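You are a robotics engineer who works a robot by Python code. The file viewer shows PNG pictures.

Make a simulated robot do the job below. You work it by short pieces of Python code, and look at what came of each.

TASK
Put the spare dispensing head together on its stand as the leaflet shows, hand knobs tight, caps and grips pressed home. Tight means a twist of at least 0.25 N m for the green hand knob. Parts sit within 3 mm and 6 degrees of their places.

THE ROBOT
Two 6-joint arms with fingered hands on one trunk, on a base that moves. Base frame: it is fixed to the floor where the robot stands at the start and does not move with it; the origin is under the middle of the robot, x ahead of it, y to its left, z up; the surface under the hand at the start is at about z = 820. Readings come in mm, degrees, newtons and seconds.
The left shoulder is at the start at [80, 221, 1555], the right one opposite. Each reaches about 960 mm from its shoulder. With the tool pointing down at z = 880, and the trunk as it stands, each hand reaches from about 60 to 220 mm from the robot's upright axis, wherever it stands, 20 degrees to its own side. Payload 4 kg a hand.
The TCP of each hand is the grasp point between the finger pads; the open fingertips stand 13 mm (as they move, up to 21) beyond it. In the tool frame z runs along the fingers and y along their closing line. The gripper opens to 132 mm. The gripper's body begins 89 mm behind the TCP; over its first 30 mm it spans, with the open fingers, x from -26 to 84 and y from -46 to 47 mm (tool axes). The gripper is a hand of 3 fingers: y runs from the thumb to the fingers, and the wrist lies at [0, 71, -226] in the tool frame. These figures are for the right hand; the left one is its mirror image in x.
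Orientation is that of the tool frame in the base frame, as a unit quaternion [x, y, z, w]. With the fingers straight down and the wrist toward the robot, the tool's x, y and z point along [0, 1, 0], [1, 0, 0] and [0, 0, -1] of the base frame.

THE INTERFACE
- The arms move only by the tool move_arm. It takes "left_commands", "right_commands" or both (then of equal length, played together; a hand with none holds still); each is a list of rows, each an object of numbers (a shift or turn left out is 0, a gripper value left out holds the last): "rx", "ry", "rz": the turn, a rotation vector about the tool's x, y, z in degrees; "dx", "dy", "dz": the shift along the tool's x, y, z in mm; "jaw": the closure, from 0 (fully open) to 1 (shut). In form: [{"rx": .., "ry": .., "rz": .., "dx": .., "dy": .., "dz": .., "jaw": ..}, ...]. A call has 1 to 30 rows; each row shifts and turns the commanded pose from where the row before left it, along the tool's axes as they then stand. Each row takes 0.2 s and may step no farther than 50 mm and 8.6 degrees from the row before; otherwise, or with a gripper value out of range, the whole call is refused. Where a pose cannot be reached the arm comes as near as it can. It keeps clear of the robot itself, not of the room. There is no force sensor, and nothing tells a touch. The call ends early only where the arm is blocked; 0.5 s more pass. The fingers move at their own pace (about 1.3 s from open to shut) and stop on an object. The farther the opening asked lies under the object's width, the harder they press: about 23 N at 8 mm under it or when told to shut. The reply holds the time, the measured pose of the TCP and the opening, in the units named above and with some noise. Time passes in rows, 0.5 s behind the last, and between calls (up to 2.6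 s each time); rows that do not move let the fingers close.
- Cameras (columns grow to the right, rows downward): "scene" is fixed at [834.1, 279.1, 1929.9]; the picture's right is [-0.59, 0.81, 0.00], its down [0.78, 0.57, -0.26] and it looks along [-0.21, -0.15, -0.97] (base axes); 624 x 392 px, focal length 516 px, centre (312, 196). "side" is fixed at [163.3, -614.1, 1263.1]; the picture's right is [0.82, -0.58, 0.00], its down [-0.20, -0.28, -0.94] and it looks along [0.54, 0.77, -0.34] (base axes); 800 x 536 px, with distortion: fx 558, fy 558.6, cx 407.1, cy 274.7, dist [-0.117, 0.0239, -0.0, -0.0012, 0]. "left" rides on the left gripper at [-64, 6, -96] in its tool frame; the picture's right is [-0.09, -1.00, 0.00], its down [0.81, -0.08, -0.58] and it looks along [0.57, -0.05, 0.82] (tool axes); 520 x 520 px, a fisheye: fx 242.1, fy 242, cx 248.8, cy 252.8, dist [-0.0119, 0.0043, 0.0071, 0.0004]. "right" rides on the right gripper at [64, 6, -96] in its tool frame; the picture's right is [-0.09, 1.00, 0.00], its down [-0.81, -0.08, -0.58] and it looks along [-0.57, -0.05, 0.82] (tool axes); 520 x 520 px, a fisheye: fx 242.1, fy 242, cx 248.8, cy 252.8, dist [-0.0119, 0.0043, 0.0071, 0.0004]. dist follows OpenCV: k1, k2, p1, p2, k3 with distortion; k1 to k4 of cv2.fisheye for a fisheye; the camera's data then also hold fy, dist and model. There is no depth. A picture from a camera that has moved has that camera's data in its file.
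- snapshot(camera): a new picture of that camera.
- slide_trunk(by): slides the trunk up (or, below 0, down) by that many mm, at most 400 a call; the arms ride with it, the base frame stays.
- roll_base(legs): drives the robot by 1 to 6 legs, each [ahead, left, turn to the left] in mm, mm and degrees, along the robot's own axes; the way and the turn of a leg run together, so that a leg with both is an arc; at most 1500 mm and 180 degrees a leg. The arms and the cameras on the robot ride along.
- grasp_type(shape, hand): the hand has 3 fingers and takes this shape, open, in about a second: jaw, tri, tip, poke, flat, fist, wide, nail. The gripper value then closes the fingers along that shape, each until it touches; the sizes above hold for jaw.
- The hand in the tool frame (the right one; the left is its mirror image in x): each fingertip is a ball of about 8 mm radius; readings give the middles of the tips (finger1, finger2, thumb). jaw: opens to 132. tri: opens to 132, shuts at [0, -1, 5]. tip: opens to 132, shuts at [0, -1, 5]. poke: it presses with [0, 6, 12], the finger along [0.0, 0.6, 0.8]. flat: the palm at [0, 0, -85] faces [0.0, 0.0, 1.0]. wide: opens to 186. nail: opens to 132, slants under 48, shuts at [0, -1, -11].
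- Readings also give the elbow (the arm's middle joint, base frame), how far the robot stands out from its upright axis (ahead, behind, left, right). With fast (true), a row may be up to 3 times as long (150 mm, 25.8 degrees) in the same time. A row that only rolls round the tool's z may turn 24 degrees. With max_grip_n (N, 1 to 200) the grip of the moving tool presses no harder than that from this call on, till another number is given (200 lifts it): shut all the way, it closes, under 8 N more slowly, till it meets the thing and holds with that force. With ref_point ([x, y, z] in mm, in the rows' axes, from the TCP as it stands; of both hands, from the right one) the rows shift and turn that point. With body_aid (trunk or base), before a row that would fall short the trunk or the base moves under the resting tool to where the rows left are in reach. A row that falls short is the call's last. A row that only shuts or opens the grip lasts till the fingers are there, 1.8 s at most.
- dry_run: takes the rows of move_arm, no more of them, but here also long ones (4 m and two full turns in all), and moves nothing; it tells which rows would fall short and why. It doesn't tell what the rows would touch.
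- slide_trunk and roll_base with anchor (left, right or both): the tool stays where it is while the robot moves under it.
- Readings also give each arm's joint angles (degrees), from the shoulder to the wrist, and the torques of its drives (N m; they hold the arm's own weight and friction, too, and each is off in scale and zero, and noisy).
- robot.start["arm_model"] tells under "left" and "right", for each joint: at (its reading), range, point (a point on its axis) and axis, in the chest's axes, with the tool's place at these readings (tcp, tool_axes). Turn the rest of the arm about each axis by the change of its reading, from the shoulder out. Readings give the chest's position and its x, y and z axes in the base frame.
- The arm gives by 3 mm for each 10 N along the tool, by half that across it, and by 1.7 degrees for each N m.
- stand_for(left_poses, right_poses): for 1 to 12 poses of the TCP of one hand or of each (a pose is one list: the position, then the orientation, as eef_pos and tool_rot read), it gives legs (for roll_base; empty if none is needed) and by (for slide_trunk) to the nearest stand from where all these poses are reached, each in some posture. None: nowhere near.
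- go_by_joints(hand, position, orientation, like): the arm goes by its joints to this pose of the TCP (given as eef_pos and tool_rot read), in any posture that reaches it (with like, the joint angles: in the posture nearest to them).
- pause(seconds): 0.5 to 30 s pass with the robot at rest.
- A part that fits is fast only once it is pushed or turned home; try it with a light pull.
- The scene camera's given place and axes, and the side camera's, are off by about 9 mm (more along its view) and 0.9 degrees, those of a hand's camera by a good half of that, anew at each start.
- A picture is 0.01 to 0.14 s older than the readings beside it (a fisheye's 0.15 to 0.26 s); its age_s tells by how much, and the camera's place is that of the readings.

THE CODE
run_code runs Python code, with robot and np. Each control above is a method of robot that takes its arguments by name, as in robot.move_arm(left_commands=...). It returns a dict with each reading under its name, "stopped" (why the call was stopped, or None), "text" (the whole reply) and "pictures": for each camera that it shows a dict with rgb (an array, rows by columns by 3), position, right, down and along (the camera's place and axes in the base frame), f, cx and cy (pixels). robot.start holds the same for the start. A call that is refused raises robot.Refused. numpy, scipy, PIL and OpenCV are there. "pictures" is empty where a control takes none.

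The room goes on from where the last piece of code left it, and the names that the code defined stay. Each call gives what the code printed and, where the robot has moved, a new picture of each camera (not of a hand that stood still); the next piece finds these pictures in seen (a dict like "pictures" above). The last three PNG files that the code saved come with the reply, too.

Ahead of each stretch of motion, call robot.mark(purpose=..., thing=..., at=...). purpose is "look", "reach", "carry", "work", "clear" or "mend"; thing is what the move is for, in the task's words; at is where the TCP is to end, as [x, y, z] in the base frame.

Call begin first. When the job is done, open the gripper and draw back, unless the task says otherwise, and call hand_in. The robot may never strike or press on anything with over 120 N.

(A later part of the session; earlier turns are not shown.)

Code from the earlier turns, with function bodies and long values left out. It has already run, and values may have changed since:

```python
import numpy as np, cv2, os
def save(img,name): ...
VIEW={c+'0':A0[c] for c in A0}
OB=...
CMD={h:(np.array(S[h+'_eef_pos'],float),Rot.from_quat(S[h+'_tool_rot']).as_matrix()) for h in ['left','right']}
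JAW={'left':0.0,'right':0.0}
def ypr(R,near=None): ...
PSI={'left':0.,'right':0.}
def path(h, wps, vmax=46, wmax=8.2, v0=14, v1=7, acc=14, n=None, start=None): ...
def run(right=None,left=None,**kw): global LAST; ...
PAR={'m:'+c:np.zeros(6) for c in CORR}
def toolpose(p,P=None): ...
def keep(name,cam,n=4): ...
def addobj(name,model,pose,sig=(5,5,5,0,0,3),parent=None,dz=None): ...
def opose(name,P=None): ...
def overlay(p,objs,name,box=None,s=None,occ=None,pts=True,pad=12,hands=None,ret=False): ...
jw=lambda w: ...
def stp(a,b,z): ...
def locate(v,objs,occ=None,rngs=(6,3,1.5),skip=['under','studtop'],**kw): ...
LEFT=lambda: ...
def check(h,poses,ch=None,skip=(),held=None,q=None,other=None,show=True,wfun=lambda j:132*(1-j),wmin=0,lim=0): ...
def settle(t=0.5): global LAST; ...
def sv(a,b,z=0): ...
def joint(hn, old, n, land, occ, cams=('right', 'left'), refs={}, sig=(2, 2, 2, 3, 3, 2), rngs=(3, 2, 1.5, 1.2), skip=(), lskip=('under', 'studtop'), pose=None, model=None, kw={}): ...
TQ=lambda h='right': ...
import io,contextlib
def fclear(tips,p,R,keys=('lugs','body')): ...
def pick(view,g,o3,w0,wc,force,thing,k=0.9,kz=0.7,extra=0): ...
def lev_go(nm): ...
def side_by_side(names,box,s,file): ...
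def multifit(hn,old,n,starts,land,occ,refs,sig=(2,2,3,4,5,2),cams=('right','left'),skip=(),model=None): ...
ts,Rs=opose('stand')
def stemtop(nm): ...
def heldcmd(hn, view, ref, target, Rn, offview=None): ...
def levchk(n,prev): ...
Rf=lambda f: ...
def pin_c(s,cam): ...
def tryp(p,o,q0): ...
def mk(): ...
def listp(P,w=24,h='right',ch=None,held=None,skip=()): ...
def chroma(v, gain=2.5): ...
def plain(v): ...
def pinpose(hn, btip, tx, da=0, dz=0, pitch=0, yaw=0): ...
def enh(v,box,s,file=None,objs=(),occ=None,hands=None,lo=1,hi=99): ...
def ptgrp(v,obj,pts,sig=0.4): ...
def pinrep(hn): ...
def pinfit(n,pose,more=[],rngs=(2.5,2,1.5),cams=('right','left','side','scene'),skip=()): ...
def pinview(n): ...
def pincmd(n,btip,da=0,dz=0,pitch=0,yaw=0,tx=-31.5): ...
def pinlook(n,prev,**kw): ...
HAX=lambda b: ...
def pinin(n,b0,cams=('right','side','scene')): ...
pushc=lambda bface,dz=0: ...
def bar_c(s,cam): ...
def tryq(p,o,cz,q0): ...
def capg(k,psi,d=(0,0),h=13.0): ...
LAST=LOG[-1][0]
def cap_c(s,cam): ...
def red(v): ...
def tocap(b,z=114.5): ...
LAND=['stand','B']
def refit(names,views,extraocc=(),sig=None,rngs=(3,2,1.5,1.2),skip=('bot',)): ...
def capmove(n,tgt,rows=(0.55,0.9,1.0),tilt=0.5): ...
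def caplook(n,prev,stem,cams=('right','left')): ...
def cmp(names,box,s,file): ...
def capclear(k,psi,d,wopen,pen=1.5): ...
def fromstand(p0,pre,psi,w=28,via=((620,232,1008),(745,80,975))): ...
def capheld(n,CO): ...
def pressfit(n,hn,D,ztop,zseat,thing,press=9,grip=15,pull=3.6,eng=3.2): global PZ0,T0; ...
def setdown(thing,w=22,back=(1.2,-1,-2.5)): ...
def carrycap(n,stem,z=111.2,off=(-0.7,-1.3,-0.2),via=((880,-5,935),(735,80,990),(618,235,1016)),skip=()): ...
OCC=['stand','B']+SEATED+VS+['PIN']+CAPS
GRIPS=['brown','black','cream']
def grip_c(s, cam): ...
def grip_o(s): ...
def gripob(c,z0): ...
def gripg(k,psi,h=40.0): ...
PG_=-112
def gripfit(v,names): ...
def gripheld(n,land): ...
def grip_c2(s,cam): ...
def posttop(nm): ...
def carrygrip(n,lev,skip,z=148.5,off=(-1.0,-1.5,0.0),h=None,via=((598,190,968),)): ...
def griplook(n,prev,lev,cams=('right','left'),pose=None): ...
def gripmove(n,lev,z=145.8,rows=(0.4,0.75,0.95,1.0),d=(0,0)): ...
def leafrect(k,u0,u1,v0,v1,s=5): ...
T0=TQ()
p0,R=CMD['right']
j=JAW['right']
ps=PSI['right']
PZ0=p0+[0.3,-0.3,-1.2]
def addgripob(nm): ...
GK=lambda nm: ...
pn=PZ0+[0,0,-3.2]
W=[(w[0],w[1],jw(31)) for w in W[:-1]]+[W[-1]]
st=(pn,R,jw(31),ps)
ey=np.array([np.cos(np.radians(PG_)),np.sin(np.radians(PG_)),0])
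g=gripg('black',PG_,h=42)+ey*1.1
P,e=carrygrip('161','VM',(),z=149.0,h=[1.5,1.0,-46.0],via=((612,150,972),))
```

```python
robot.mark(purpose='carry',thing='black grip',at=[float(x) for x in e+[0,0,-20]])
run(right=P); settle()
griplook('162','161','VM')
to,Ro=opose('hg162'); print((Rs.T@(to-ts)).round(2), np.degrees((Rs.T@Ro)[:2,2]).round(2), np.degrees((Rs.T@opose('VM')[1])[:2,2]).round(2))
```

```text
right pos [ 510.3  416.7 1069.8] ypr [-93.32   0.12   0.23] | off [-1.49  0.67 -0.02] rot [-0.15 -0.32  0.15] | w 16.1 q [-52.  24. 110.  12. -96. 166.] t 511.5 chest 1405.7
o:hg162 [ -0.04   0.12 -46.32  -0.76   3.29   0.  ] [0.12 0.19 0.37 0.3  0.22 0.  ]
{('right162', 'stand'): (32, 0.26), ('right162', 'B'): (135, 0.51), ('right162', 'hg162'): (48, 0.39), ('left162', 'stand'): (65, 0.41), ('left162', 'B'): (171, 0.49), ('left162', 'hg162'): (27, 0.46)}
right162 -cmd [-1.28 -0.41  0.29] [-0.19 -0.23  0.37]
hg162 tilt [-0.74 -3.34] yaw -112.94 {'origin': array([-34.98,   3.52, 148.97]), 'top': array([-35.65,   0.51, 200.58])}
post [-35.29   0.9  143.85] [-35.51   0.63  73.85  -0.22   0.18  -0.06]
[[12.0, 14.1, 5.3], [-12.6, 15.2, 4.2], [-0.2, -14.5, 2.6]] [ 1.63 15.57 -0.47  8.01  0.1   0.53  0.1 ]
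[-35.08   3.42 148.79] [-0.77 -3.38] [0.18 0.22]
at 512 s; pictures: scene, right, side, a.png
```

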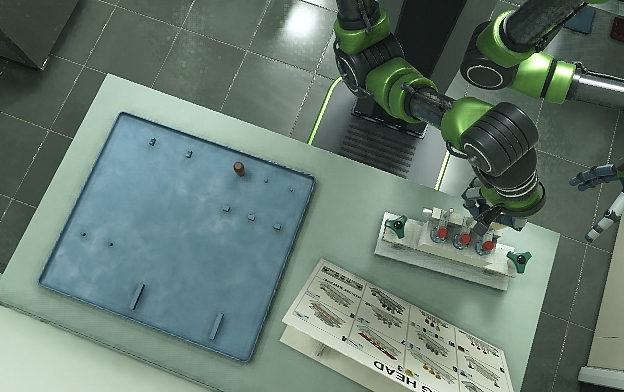

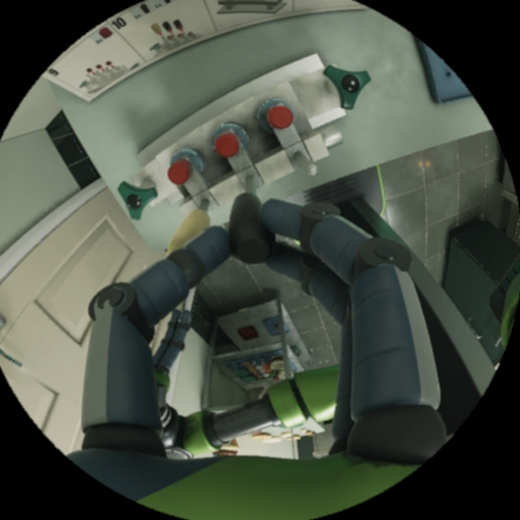

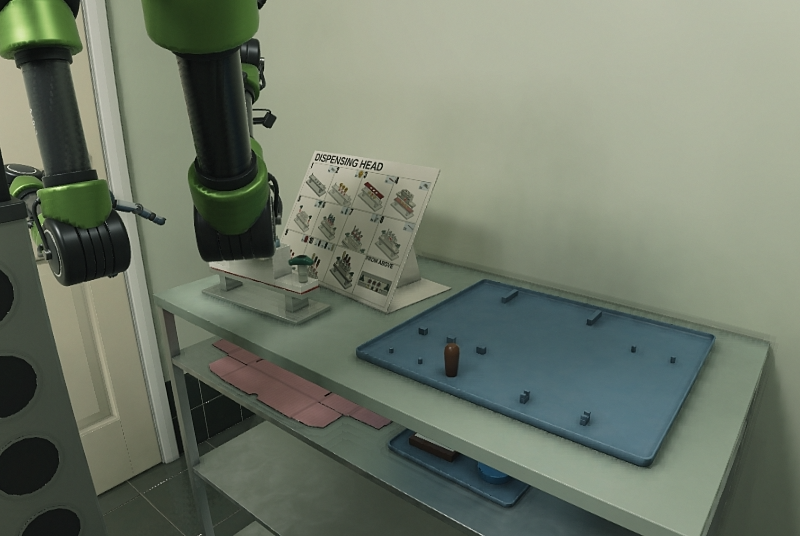

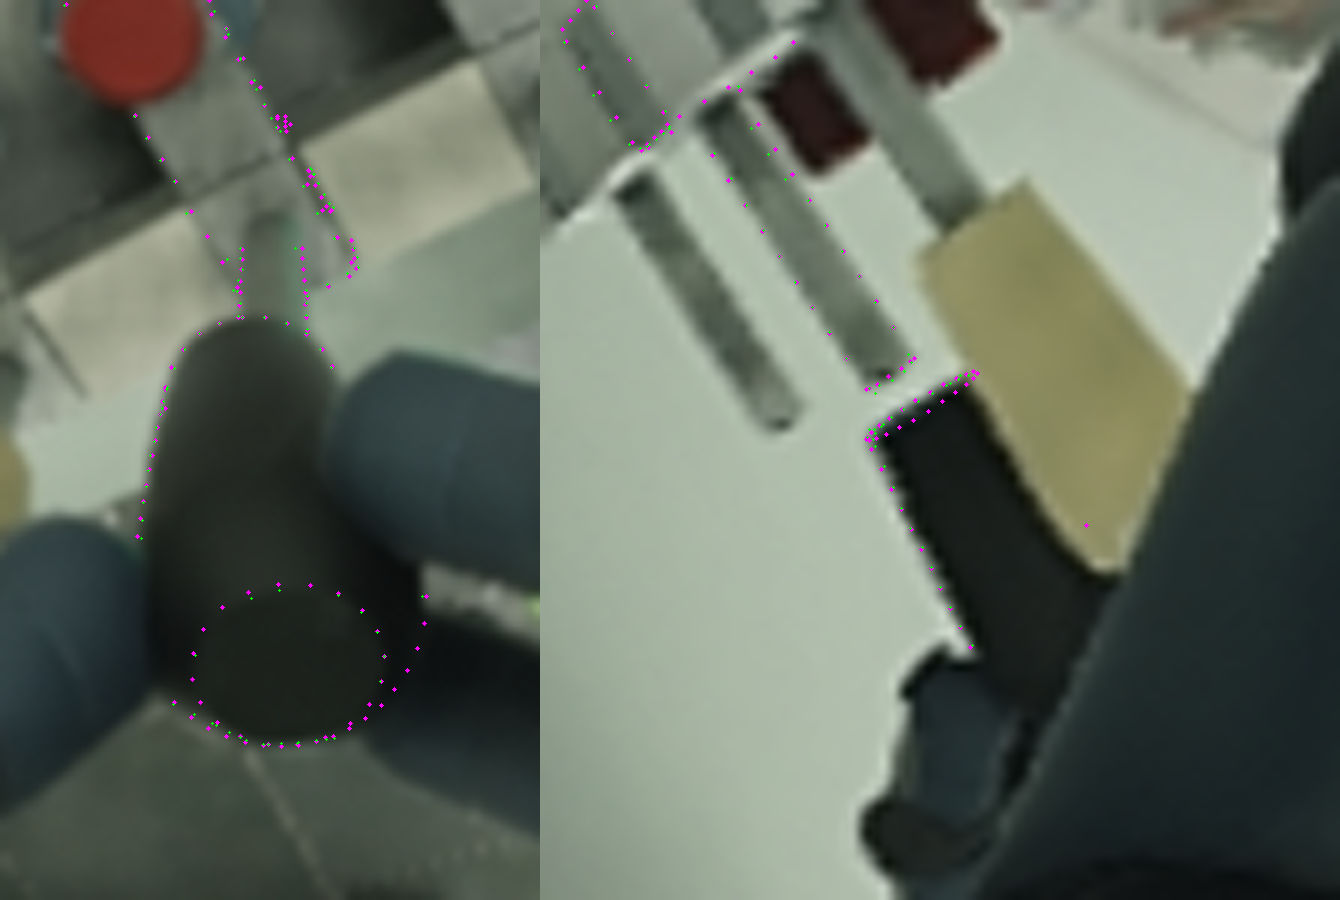

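```python
P=gripmove('162','VM',z=146.3,rows=(0.4,0.8,1.0))
for p in P: print(p[0].round(2),ypr(p[1],p[3]).round(2))
pe,Re=P[-1][:2]; off=toolpose(VIEW['right162'])[0]-VIEW['right162']['cmd'][0]
tips=np.array(LAST['right_fingertips'])
for dz in (0,-10,-17.3,-21.5):
    print(dz,fclear(tips,pe+off+[0,0,dz],Re,keys=GK('GL')+['VRp','CM']), fclear(np.array([[12,20.5,5],[-12,20.5,5],[0,-20.5,4]]),pe+off+[0,0,dz],Re,keys=GK('GL')))
```

```text
right 3 rows; ik err 0.0 margin (6.4, 'row', 0, 'J', 5) dq 1 qend [-52.  26. 107.  12. -98. 166.] [('GL2', (11.0, 2)), ('GL3', (11.3, 2)), ('GL1', (12.4, 2)), ('GL0', (27.4, 2)), ('VMp', (36.8, 2))]
[ 511.98  416.11 1068.81] [-93.48  -1.18   0.12]
[ 512.16  416.2  1067.77] [-93.47  -2.6    0.33]
[ 512.19  416.49 1067.24] [-93.47  -3.31   0.44]
0 {'GL0': 30.1, 'GL1': 14.7, 'GL2': 13.1, 'GL3': 12.9, 'VRp': 43.2, 'CM': 72.1} {'GL0': 26.6, 'GL1': 10.3, 'GL2': 8.3, 'GL3': 8.0}
-10 {'GL0': 21.5, 'GL1': 9.2, 'GL2': 8.4, 'GL3': 8.3, 'VRp': 34.9, 'CM': 62.6} {'GL0': 17.6, 'GL1': 4.3, 'GL2': 3.9, 'GL3': 4.3}
-17.3 {'GL0': 16.0, 'GL1': 5.7, 'GL2': 5.0, 'GL3': 5.1, 'VRp': 29.4, 'CM': 55.8} {'GL0': 11.6, 'GL1': 1.8, 'GL2': 1.5, 'GL3': 2.0}
-21.5 {'GL0': 13.3, 'GL1': 3.9, 'GL2': 3.3, 'GL3': 3.8, 'VRp': 26.5, 'CM': 51.9} {'GL0': 8.6, 'GL1': 0.2, 'GL2': -0.0, 'GL3': 0.6}
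at 512 s; pictures: none, as the robot has not moved
```

```python
robot.mark(purpose='carry',thing='black grip',at=[float(x) for x in P[-1][0]+[0,0,-17]])
run(right=P,max_grip_n=30); settle()
griplook('163','162','VM')
to,Ro=opose('hg163'); print((Rs.T@(to-ts)).round(2), np.degrees((Rs.T@Ro)[:2,2]).round(2), np.degrees((Rs.T@opose('VM')[1])[:2,2]).round(2))
```

```text
right pos [ 511.2  415.6 1066.2] ypr [-93.33  -3.42   0.79] | off [-0.99 -0.89 -1.04] rot [-0.12 -0.34  0.16] | w 15.5 q [-52.  26. 108.  11. -99. 166.] t 513.0 chest 1405.7
o:hg163 [ -0.02  -0.01 -47.11  -0.25   2.86  -0.  ] [0.12 0.18 0.34 0.29 0.21 0.  ]
{('right163', 'stand'): (30, 0.26), ('right163', 'B'): (139, 0.45), ('right163', 'hg163'): (49, 0.35), ('left163', 'stand'): (66, 0.4), ('left163', 'B'): (168, 0.48), ('left163', 'hg163'): (37, 0.35)}
right163 -cmd [-0.76 -0.79  0.49] [-0.2  -0.17  0.39]
hg163 tilt [-0.09  0.74] yaw -112.91 {'origin': array([-34.99,   0.45, 145.89]), 'top': array([-35.07,   1.12, 197.58])}
post [-35.48   1.28 143.66] [-35.75   0.91  73.67  -0.3    0.22  -0.14]
[[12.0, 14.4, 5.2], [-12.1, 15.1, 5.9], [-0.2, -14.5, 2.6]] [ 2.33 16.59 -0.37  8.27  0.12  0.48  0.15]
[-35.06   0.37 145.69] [-0.11  0.71] [0.22 0.3 ]
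at 514 s; pictures: scene, right, side, a.png
```

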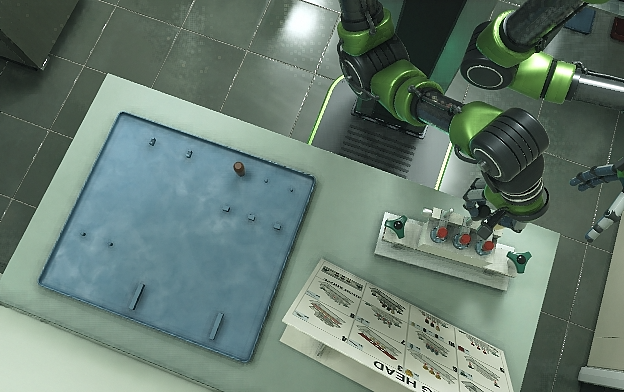

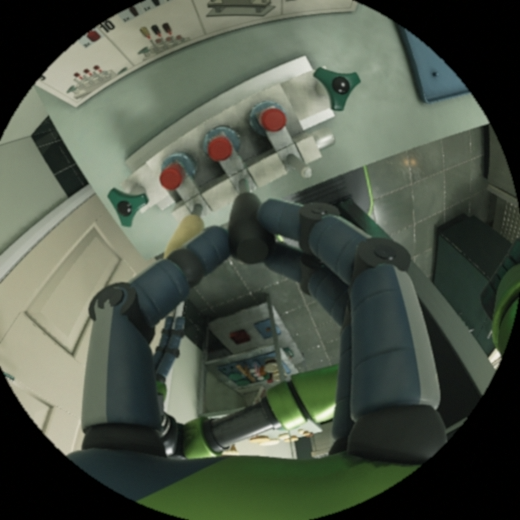

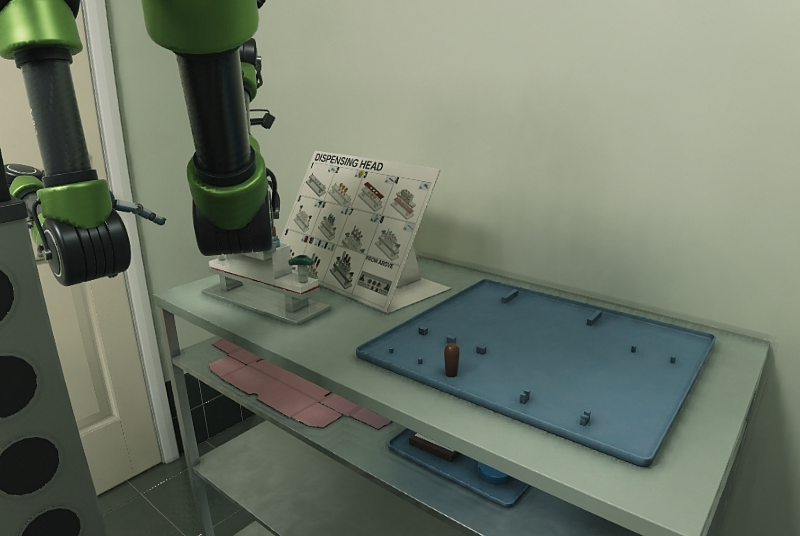

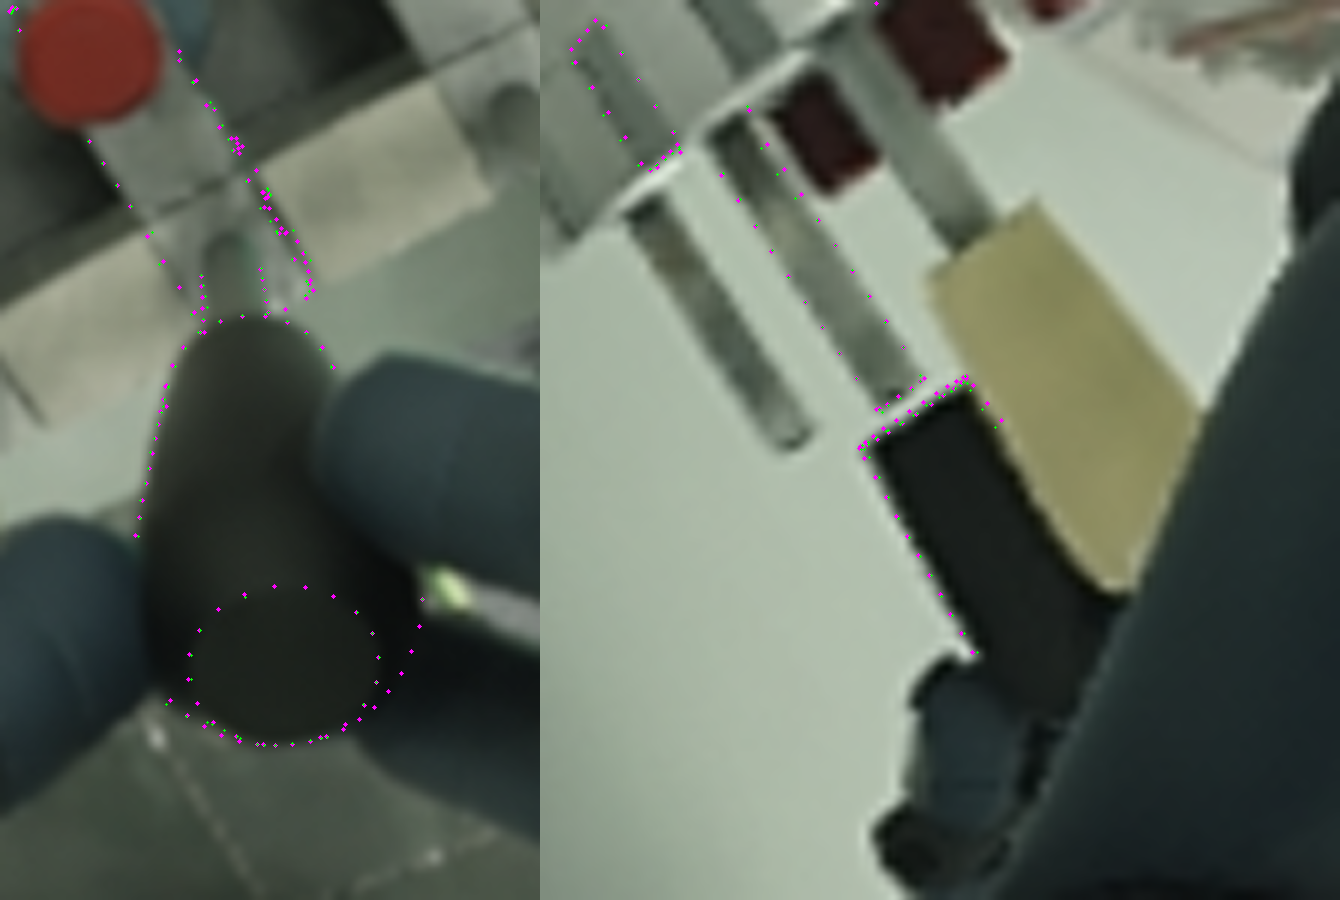

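```python
ok=pressfit('163','hg163',(0.2,0.7),143.7,128.8,'black grip',press=14,grip=30,pull=3.0,eng=3.5)
if ok:
    for n,pv in (('164','163'),('165','164')):
        for c in ('right','left'):
            with contextlib.redirect_stdout(io.StringIO()): locate(c+n,LAND,occ=OCC,rngs=(6,4,2),**({'hands':[VIEW['left'+n],VIEW['right'+n]]} if c=='left' else {}))
        pose=PAR['o:hg'+pv].copy()
        if n=='164': pose[2]=-(( Rs.T@(toolpose(VIEW['right164'])[0]-ts))[2]-128.8)
        sp=joint('hg'+n,'hg'+pv,n,LAND,OCC,cams=('right','left'),refs={'top':(0,0,51.7)},sig=(1.5,1.5,2.5,2,2,1e-3),lskip=('under','studtop','bot'),rngs=(4,3,2,1.5,1.2),pose=pose,kw={'left':{'filt':lambda X,u,t:t!='flat'}})
    cmp(['left163','left164','left165'],(290,300,370,390),6,'/tmp/a.png')
```

```text
right pos [ 511.6  417.2 1061.7] ypr [-93.33  -3.42   0.67] | off [-0.54 -0.01 -0.05] rot [-0.12 -0.23  0.15] | w 13.9 q [-52.  26. 108.  11. -98. 166.] t 515.1 chest 1405.6
[-0.37 -0.98 -0.15  0.08  0.1   0.23  0.03]
right pos [ 510.6  417.8 1046. ] ypr [-93.21  -3.07   0.89] | off [-1.54  0.59  9.65] rot [ 0.22 -0.46  0.28] | w 16.1 q [-52.  24. 107.  11. -95. 165.] t 517.2 chest 1407.6
pressed [ -1.44 -13.19  -0.49  -8.81  -0.37  -1.03   0.03] [[11.6, 12.6, 5.1], [-12.0, 14.6, 3.4], [-0.3, -11.6, 2.0]]
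right pos [ 510.7  418.  1050.7] ypr [-93.33  -3.53   0.79] | off [-1.44  0.79 -2.65] rot [-0.24 -0.34  0.16] | w 13.6 q [-52.  25. 107.  11. -96. 165.] t 518.8 chest 1406.2
pulled [-0.99  2.19 -0.39  2.18  0.06  0.44 -0.03]
o:hg164 [  1.22  -0.81 -44.11  -1.52   3.08   0.  ] [0.14 0.19 0.32 0.29 0.25 0.  ]
{('right164', 'stand'): (29, 0.24), ('right164', 'B'): (140, 0.47), ('right164', 'hg164'): (43, 0.33), ('left164', 'stand'): (71, 0.42), ('left164', 'B'): (162, 0.47), ('left164', 'hg164'): (38, 0.34)}
right164 -cmd [-0.42 -0.44 11.21] [ 0.24 -0.42  0.38]
hg164 tilt [ 0.61 -0.29] yaw -112.94 {'origin': array([-35.24,   0.97, 128.74]), 'top': array([-34.69,   0.71, 180.44])}
o:hg165 [  0.56  -0.72 -46.2   -1.21   3.6    0.  ] [0.13 0.19 0.33 0.29 0.24 0.  ]
{('right165', 'stand'): (29, 0.27), ('right165', 'B'): (140, 0.48), ('right165', 'hg165'): (42, 0.34), ('left165', 'stand'): (71, 0.38), ('left165', 'B'): (158, 0.46), ('left165', 'hg165'): (37, 0.34)}
right165 -cmd [-0.55 -0.92 -2.21] [-0.24 -0.17  0.4 ]
hg165 tilt [ 0.52 -0.28] yaw -112.92 {'origin': array([-35.52,   0.73, 130.24]), 'top': array([-35.05,   0.48, 181.94])}
at 519 s; pictures: scene, right, side, a.png
```

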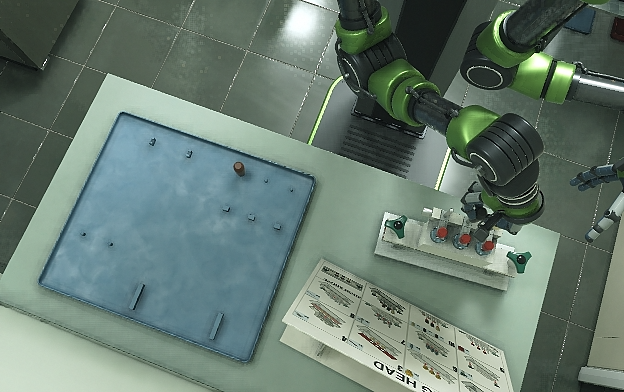

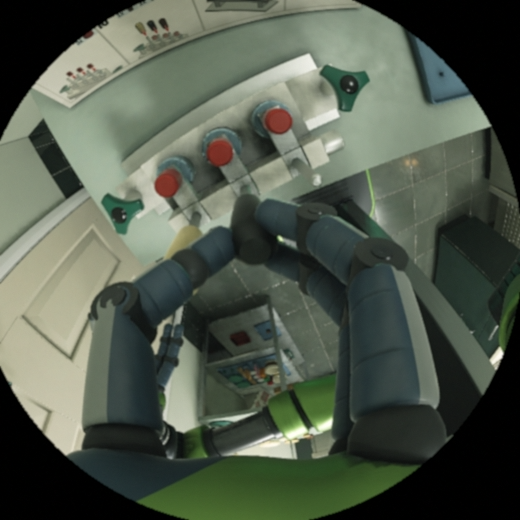

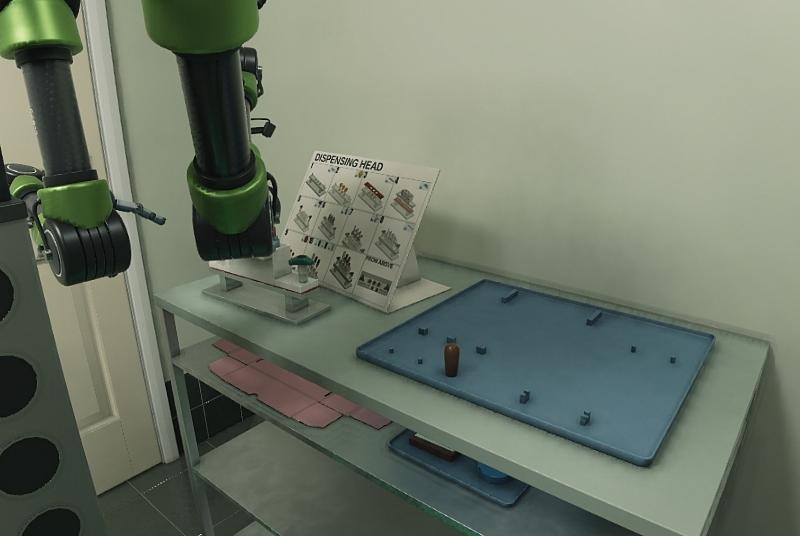

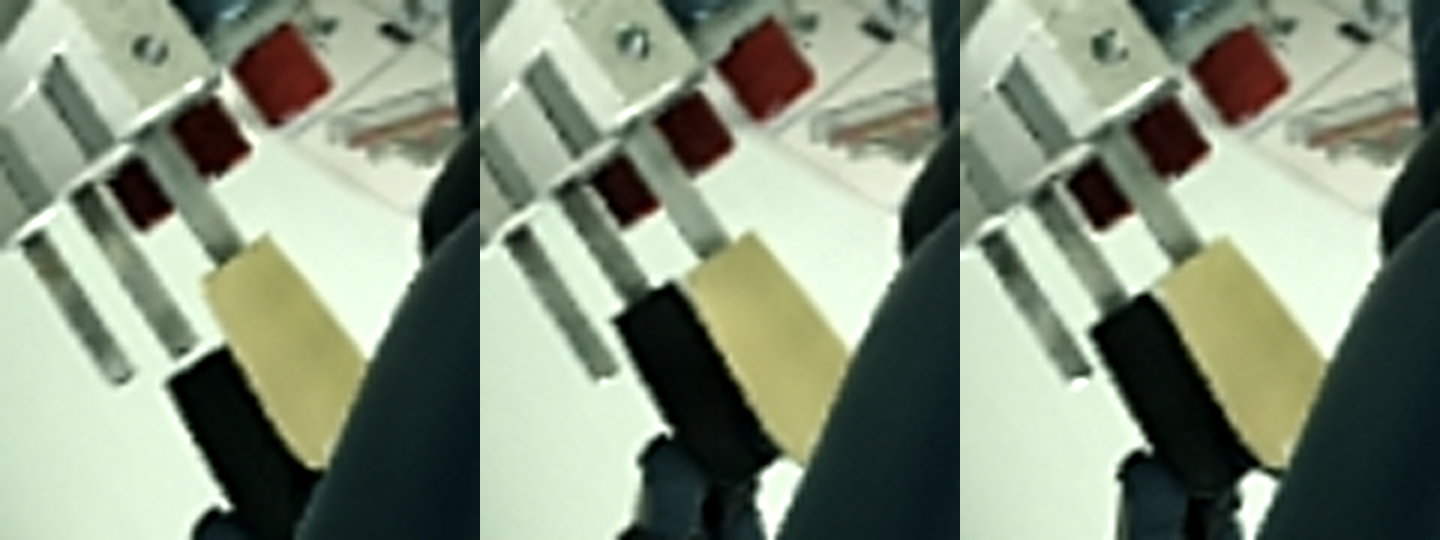

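```python
addobj('GM','grip',[-35.3,0.9,128.8,0,0.4,0],(1,1,1,1.5,1.5,1e-3),'stand'); addgripob('GM'); OCC.append('GM')
R=CMD['right'][1]; j=JAW['right']; ps=PSI['right']; o=ypr(R,ps); pn=PZ0+[0,0,-1.3]
off=np.array([-0.6,-0.7,0.2])
for w in (22,23,24,25):
    tp=np.array([[12,w/2+8.2,5],[-12,w/2+8.2,5],[0,-w/2-8,4]])
    print(w,[ (min(fclear(tp,pn+off+[0,0,dz],R,keys=GK('GL')).values()),min(fclear(tp,pn+off+[0,0,dz],R,keys=GK('GM')).values())) for dz in (0,4,8,14)])
g=gripg('brown',PG_,h=41.5)+ey*0.55; pre=g+[0,0,32]-np.array([2.2,-.3,0])
st=(pn,R,jw(24),ps)
W=[(pn+[0,0,16],(ps,o[1]*.8,o[2]*.8),jw(24)),(pn+sv(0,-8,0)+[0,0,33],(ps-1,-1,0),jw(26)),(stp(-32,-112,0)*[1,1,0]+[0,0,pn[2]+12],(-98,0,0),jw(30)),((615,140,985),(-106,0,0),jw(30)),(pre+[-3,8,18],(PG_,0,0),jw(30)),(pre,(PG_,0,0),jw(30))]
P=path('right',W,v0=9,v1=5,start=st); listp([st]+P,w=24); check('right',P,other=LEFT(),wmin=24,lim=-5)
```

```text
22 [(2.0, 0.1), (3.4, 0.3), (4.8, 1.5), (7.1, 3.9)]
23 [(1.8, 0.5), (3.1, 0.7), (4.5, 1.9), (6.8, 4.3)]
24 [(1.6, 0.9), (2.8, 1.1), (4.2, 2.3), (6.4, 4.7)]
25 [(1.3, 1.3), (2.5, 1.5), (3.9, 2.7), (6.1, 5.1)]
[ 512.  417. 1049.] [-93.  -3.   0.] [-52.  25. 106.  11. -96. 165.] m 7 GM1 0.1
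[ 512.  417. 1065.] [-93.  -3.   0.] [-52.  26. 108.  12. -98. 166.] m 6 GM3 4.3
[ 518.  401. 1081.] [-95.  -1.  -0.] [-50.  25. 112.  13. -99. 167.] m 5 GM3 12.6
[ 533.  361. 1074.] [-96.  -0.  -0.] [ -46.   20.  118.   15. -101.  165.] m 7 GM3 24.2
[ 548.  320. 1064.] [-98.  -0.  -0.] [ -41.   16.  123.   17. -102.  163.] m 9 VRp 44.5
[ 564.  279. 1051.] [-99.   0.   0.] [ -36.   11.  127.   19. -102.  160.] m 12 VRp 73.1
[ 579.  240. 1034.] [-101.    0.    0.] [ -30.    7.  129.   21. -100.  157.] m 15 kR 82.3
[ 594.  202. 1014.] [-103.    0.    0.] [-24.   3. 130.  24. -99. 153.] m 16 kR 83.5
[608. 163. 995.] [-105.    0.    0.] [-17.  -1. 131.  26. -97. 149.] m 16 kR 105.0
[620. 122. 978.] [-107.    0.    0.] [-10.  -4. 131.  29. -96. 143.] m 16 kR 138.2
[631.  80. 966.] [-109.    0.    0.] [ -2.  -6. 131.  32. -97. 138.] m 16 brown 111.5
[641.  37. 955.] [-110.    0.    0.] [  6.  -7. 130.  35. -98. 132.] m 17 brown 75.6
[649.   2. 942.] [-111.    0.    0.] [ 13.  -8. 128.  37. -99. 127.] m 16 brown 52.1
[656. -22. 927.] [-112.    0.    0.] [ 17.  -8. 125.  38. -99. 122.] m 16 brown 37.0
[659. -34. 912.] [-112.    0.    0.] [ 19.  -8. 122.  38. -98. 119.] m 17 brown 23.3
[661. -37. 903.] [-112.    0.    0.] [ 20.  -8. 121.  38. -97. 118.] m 18 brown 16.0
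right 15 rows; ik err 0.0 margin (5.5, 'row', 1, 'J', 5) dq 8 qend [ 20.  -8. 121.  38. -97. 118.] [('GM3', (4.3, 0)), ('GM2', (4.9, 0)), ('GL2', (6.7, 0)), ('GL3', (7.2, 0)), ('GM1', (7.2, 0))]
at 519 s; pictures: none, as the robot has not moved
```

```python
robot.mark(purpose='clear',thing='black grip',at=[float(x) for x in pn+[0,0,35]])
run(right=[(pn,R,j,ps),(pn,R,j,ps),st]); print(TQ()-T0,LAST['right_fingertips'])
robot.mark(purpose='reach',thing='brown grip',at=[float(x) for x in g])
run(right=P); settle()
for cam in ('right','left'): keep(cam+'166',cam,4)
gripfit('right166',['brown'])
overlay(VIEW['right166'],['brown'],'/tmp/a.png',box=(190,150,320,280))
cmp(['left160','left166'],(270,270,380,400),6,'/tmp/b.png')
```

```text
right pos [ 511.5  415.5 1047.9] ypr [-93.33  -3.3    0.9 ] | off [-0.64 -1.71 -1.15] rot [-0.01 -0.46  0.16] | w 23.8 q [-52.  24. 107.  11. -96. 165.] t 520.7 chest 1406.3
[-0.88 -1.16  0.19  0.1  -0.09  0.03 -0.03] [[12.2, 18.9, 4.9], [-11.5, 19.1, 5.0], [-0.4, -19.8, 3.6]]
right pos [663.6 -36.6 902.5] ypr [-111.56   -0.05    0.36] | off [ 2.91  0.32 -0.4 ] rot [-0.18 -0.32  0.44] | w 30.6 q [ 20.  -8. 122.  38. -97. 117.] t 524.9 chest 1406.6
o:brown [662.25 -38.66  -0.     0.    -0.    -0.  ] [0.06 0.08 0.   0.   0.   0.  ]
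v:right166 [-0.6  -0.46  0.05 -0.03  0.04 -0.  ] [0.27 0.19 0.52 0.09 0.1  0.1 ]
/tmp/a.png right166 box [190, 150, 320, 280] s 8
at 525 s; pictures: scene, right, side, a.png, b.png
```

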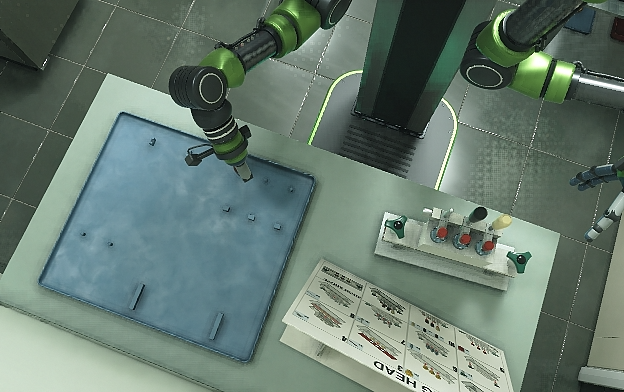

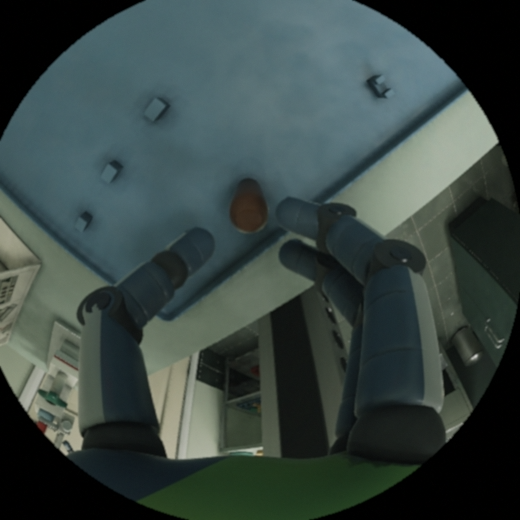

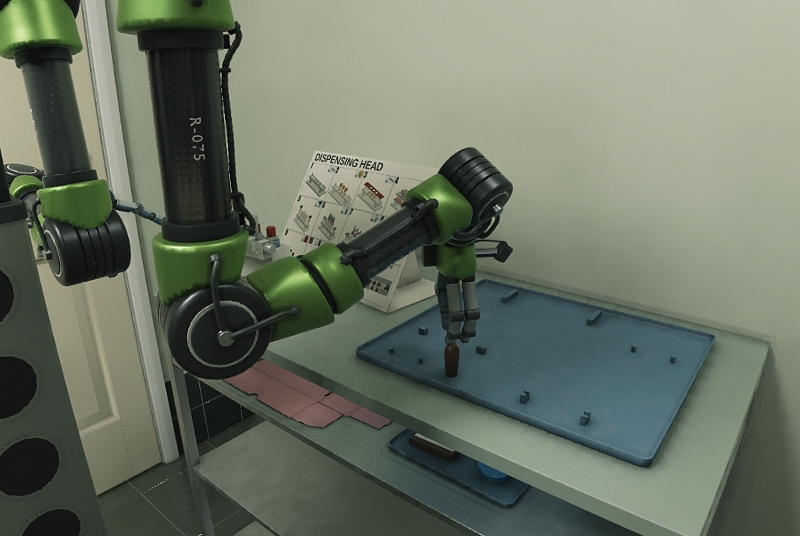

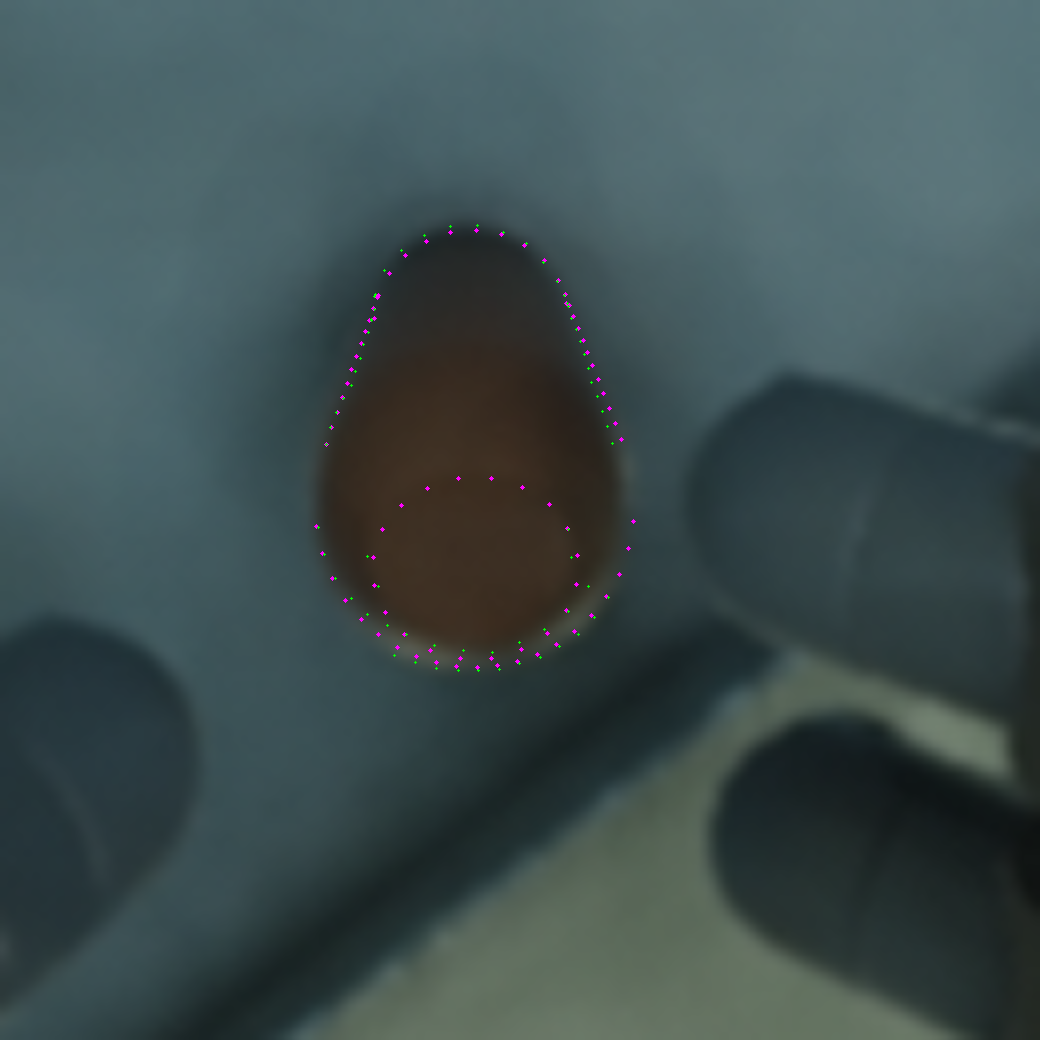

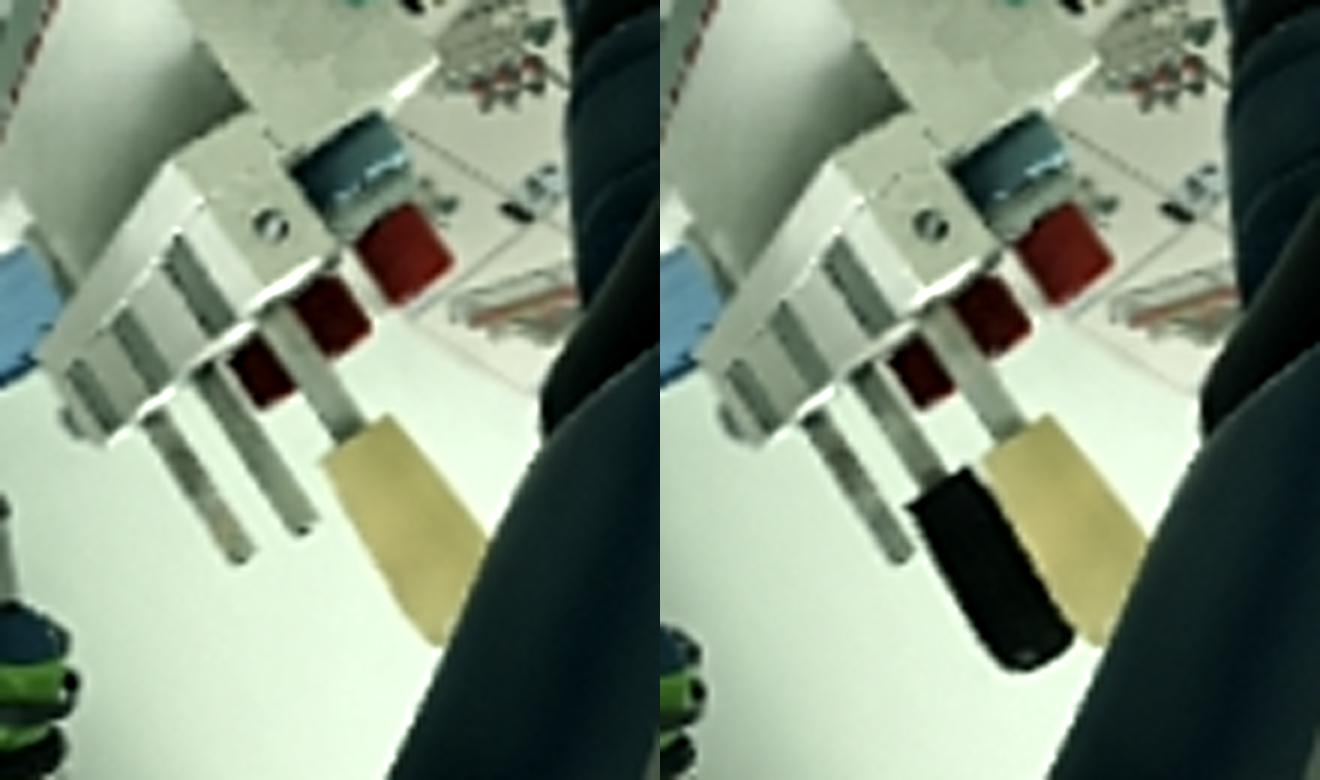

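```python
g=gripg('brown',PG_,h=41.5)+ey*0.55
pick('right166',g,(PG_,0,0),30,9,15,'brown grip',k=1,kz=.8)
settle(); gripheld('167',None)
GRIPS.remove('brown'); OB.pop('brown')
P,e=carrygrip('167','VR',(),z=149.0,h=[1.5,0.5,-46.0],via=((620,120,972),))
```

```text
right pos [664.1 -36.8 871. ] ypr [-112.01    0.09   -0.13] | off [ 3.48 -0.12 -0.23] rot [-0.09 -0.18  0.52] | w 18.8 q [ 20. -10. 117.  38. -93. 114.] t 527.4 chest 1406.6
[[11.5, 15.0, 3.3], [-12.2, 14.8, 4.1], [0.0, -15.5, 3.3]]
o:hg167 [  1.48   0.98 -44.32   0.18   0.83  -0.  ] [0.25 0.28 0.64 0.43 0.33 0.  ]
{('right167', 'hg167'): (42, 0.62)}
[664.11 -38.35 827.34]
/tmp/a.png right167 box [200, 170, 310, 300] s 8
[661. -37. 887.] [-113.    0.   -0.] [ 19.  -9. 119.  38. -94. 117.] m 21 table 18.6
[658. -27. 914.] [-112.    0.    0.] [ 18.  -8. 123.  38. -97. 121.] m 18 table 45.6
[649.   9. 934.] [-111.    0.    0.] [ 11.  -8. 127.  36. -97. 127.] m 18 table 65.8
[639.  51. 948.] [-109.    0.    0.] [  3.  -8. 129.  33. -96. 133.] m 18 table 79.6
[627.  94. 961.] [-108.    0.    0.] [ -5.  -6. 130.  31. -95. 139.] m 17 table 92.9
[616. 134. 979.] [-106.    0.    0.] [-13.  -4. 130.  28. -96. 145.] m 17 table 110.6
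[ 603.  173. 1000.] [-105.    0.    0.] [-20.  -0. 131.  25. -97. 150.] m 16 kR 103.2
[ 589.  211. 1022.] [-103.    0.    0.] [-26.   4. 130.  22. -99. 155.] m 16 kR 76.8
[ 574.  250. 1042.] [-101.    0.    0.] [ -32.    8.  129.   20. -101.  159.] m 13 kR 64.3
[ 560.  289. 1058.] [-99.   0.   0.] [ -38.   13.  126.   18. -102.  162.] m 10 pin 61.6
[ 547.  324. 1068.] [-97.   0.   0.] [ -42.   17.  122.   17. -102.  163.] m 9 VRp 41.6
[ 537.  350. 1074.] [-94.   0.   0.] [ -44.   20.  119.   17. -101.  163.] m 9 VRp 18.9
[ 531.  367. 1075.] [-93.   0.  -0.] [ -46.   21.  117.   16. -101.  163.] m 9 VRp 12.1
[ 528.  374. 1070.] [-93.   0.  -0.] [-47.  21. 116.  16. -99. 164.] m 8 VRp 6.4
right 14 rows; ik err 0.0 margin (8.5, 'row', 13, 'J', 5) dq 8 qend [-47.  21. 116.  16. -99. 164.] [('VRp', (6.4, 13)), ('GM3', (14.3, 13)), ('GM2', (14.6, 13)), ('GM1', (16.3, 13)), ('table', (18.6, 0))]
at 528 s; pictures: scene, right, side, a.png
```

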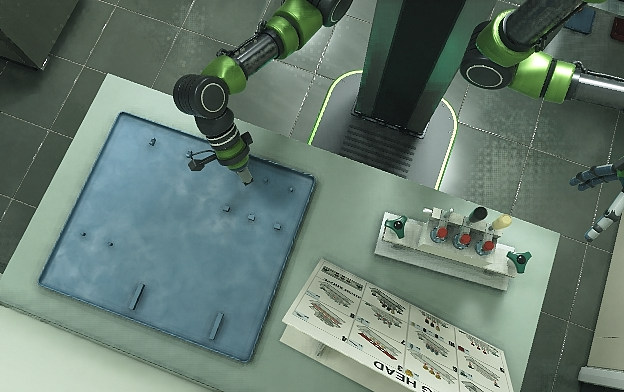

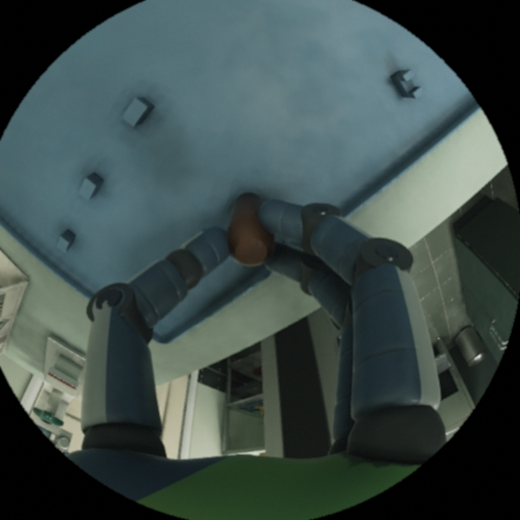

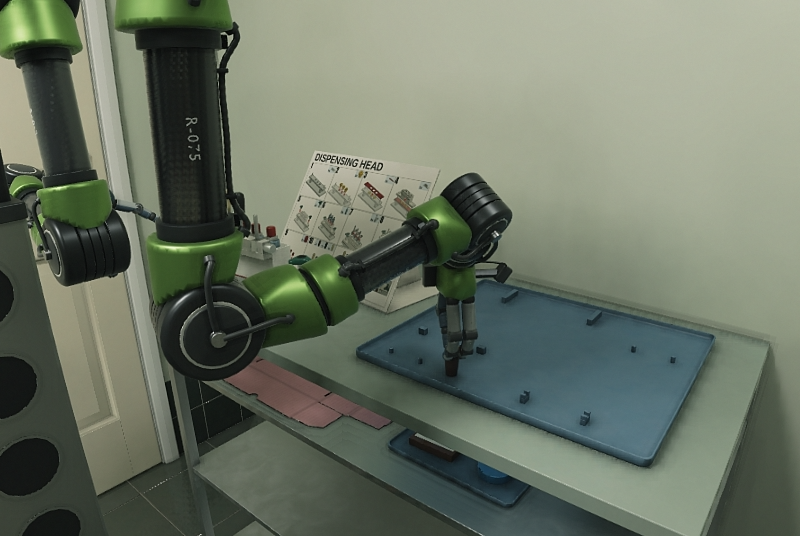

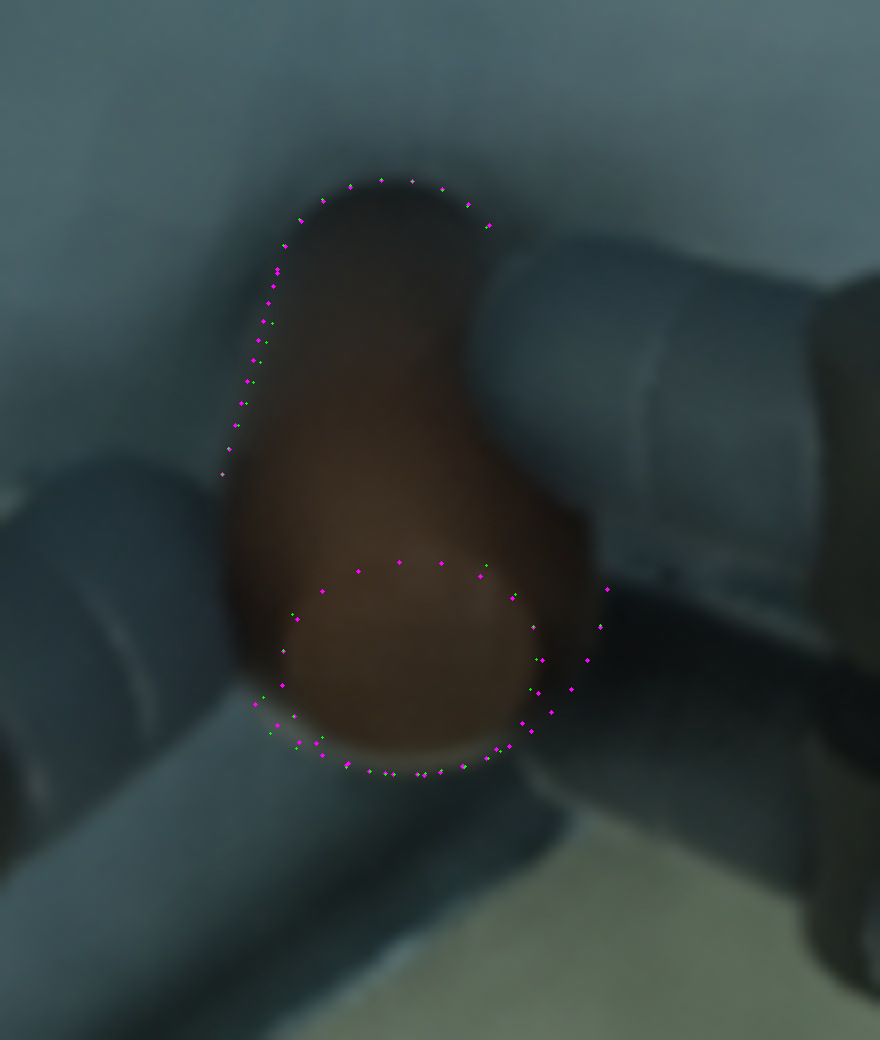

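```python
robot.mark(purpose='carry',thing='brown grip',at=[float(x) for x in e+[0,0,-20]])
run(right=P,max_grip_n=30); settle()
griplook('168','167','VR',pose=[1.4,0.2,-46.3,0.2,0.8,0])
to,Ro=opose('hg168'); print((Rs.T@(to-ts)).round(2), np.degrees((Rs.T@Ro)[:2,2]).round(2), np.degrees((Rs.T@opose('VR')[1])[:2,2]).round(2))
```

```text
right pos [ 528.4  374.7 1068.4] ypr [-93.09   0.13   0.45] | off [ 0.08  0.52 -1.42] rot [-0.15 -0.55  0.38] | w 17.3 q [-47.  21. 117.  15. -99. 163.] t 532.1 chest 1406.6
o:hg168 [ -0.02   0.85 -46.57   0.37   2.55   0.  ] [0.14 0.21 0.38 0.31 0.21 0.  ]
{('right168', 'stand'): (35, 0.38), ('right168', 'B'): (151, 0.5), ('right168', 'hg168'): (51, 0.41), ('left168', 'stand'): (64, 0.38), ('left168', 'B'): (168, 0.49), ('left168', 'hg168'): (29, 0.47)}
right168 -cmd [ 0.71 -1.33 -0.01] [-0.11 -0.38  0.57]
hg168 tilt [-1.66 -2.25] yaw -112.71 {'origin': array([-31.26, -43.28, 148.43]), 'top': array([-32.75, -45.31, 200.07])}
post [-34.54 -43.72 143.55] [-36.   -43.41  73.56   0.28   1.19   1.17]
[[12.0, 14.0, 4.6], [-12.3, 13.7, 4.2], [0.5, -14.7, 1.6]] [ 1.29 14.52 -0.4   7.96  0.16  0.58  0.18]
[-31.36 -43.32 148.23] [-1.69 -2.29] [ 1.2  -0.25]
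at 533 s; pictures: scene, right, side, a.png
```

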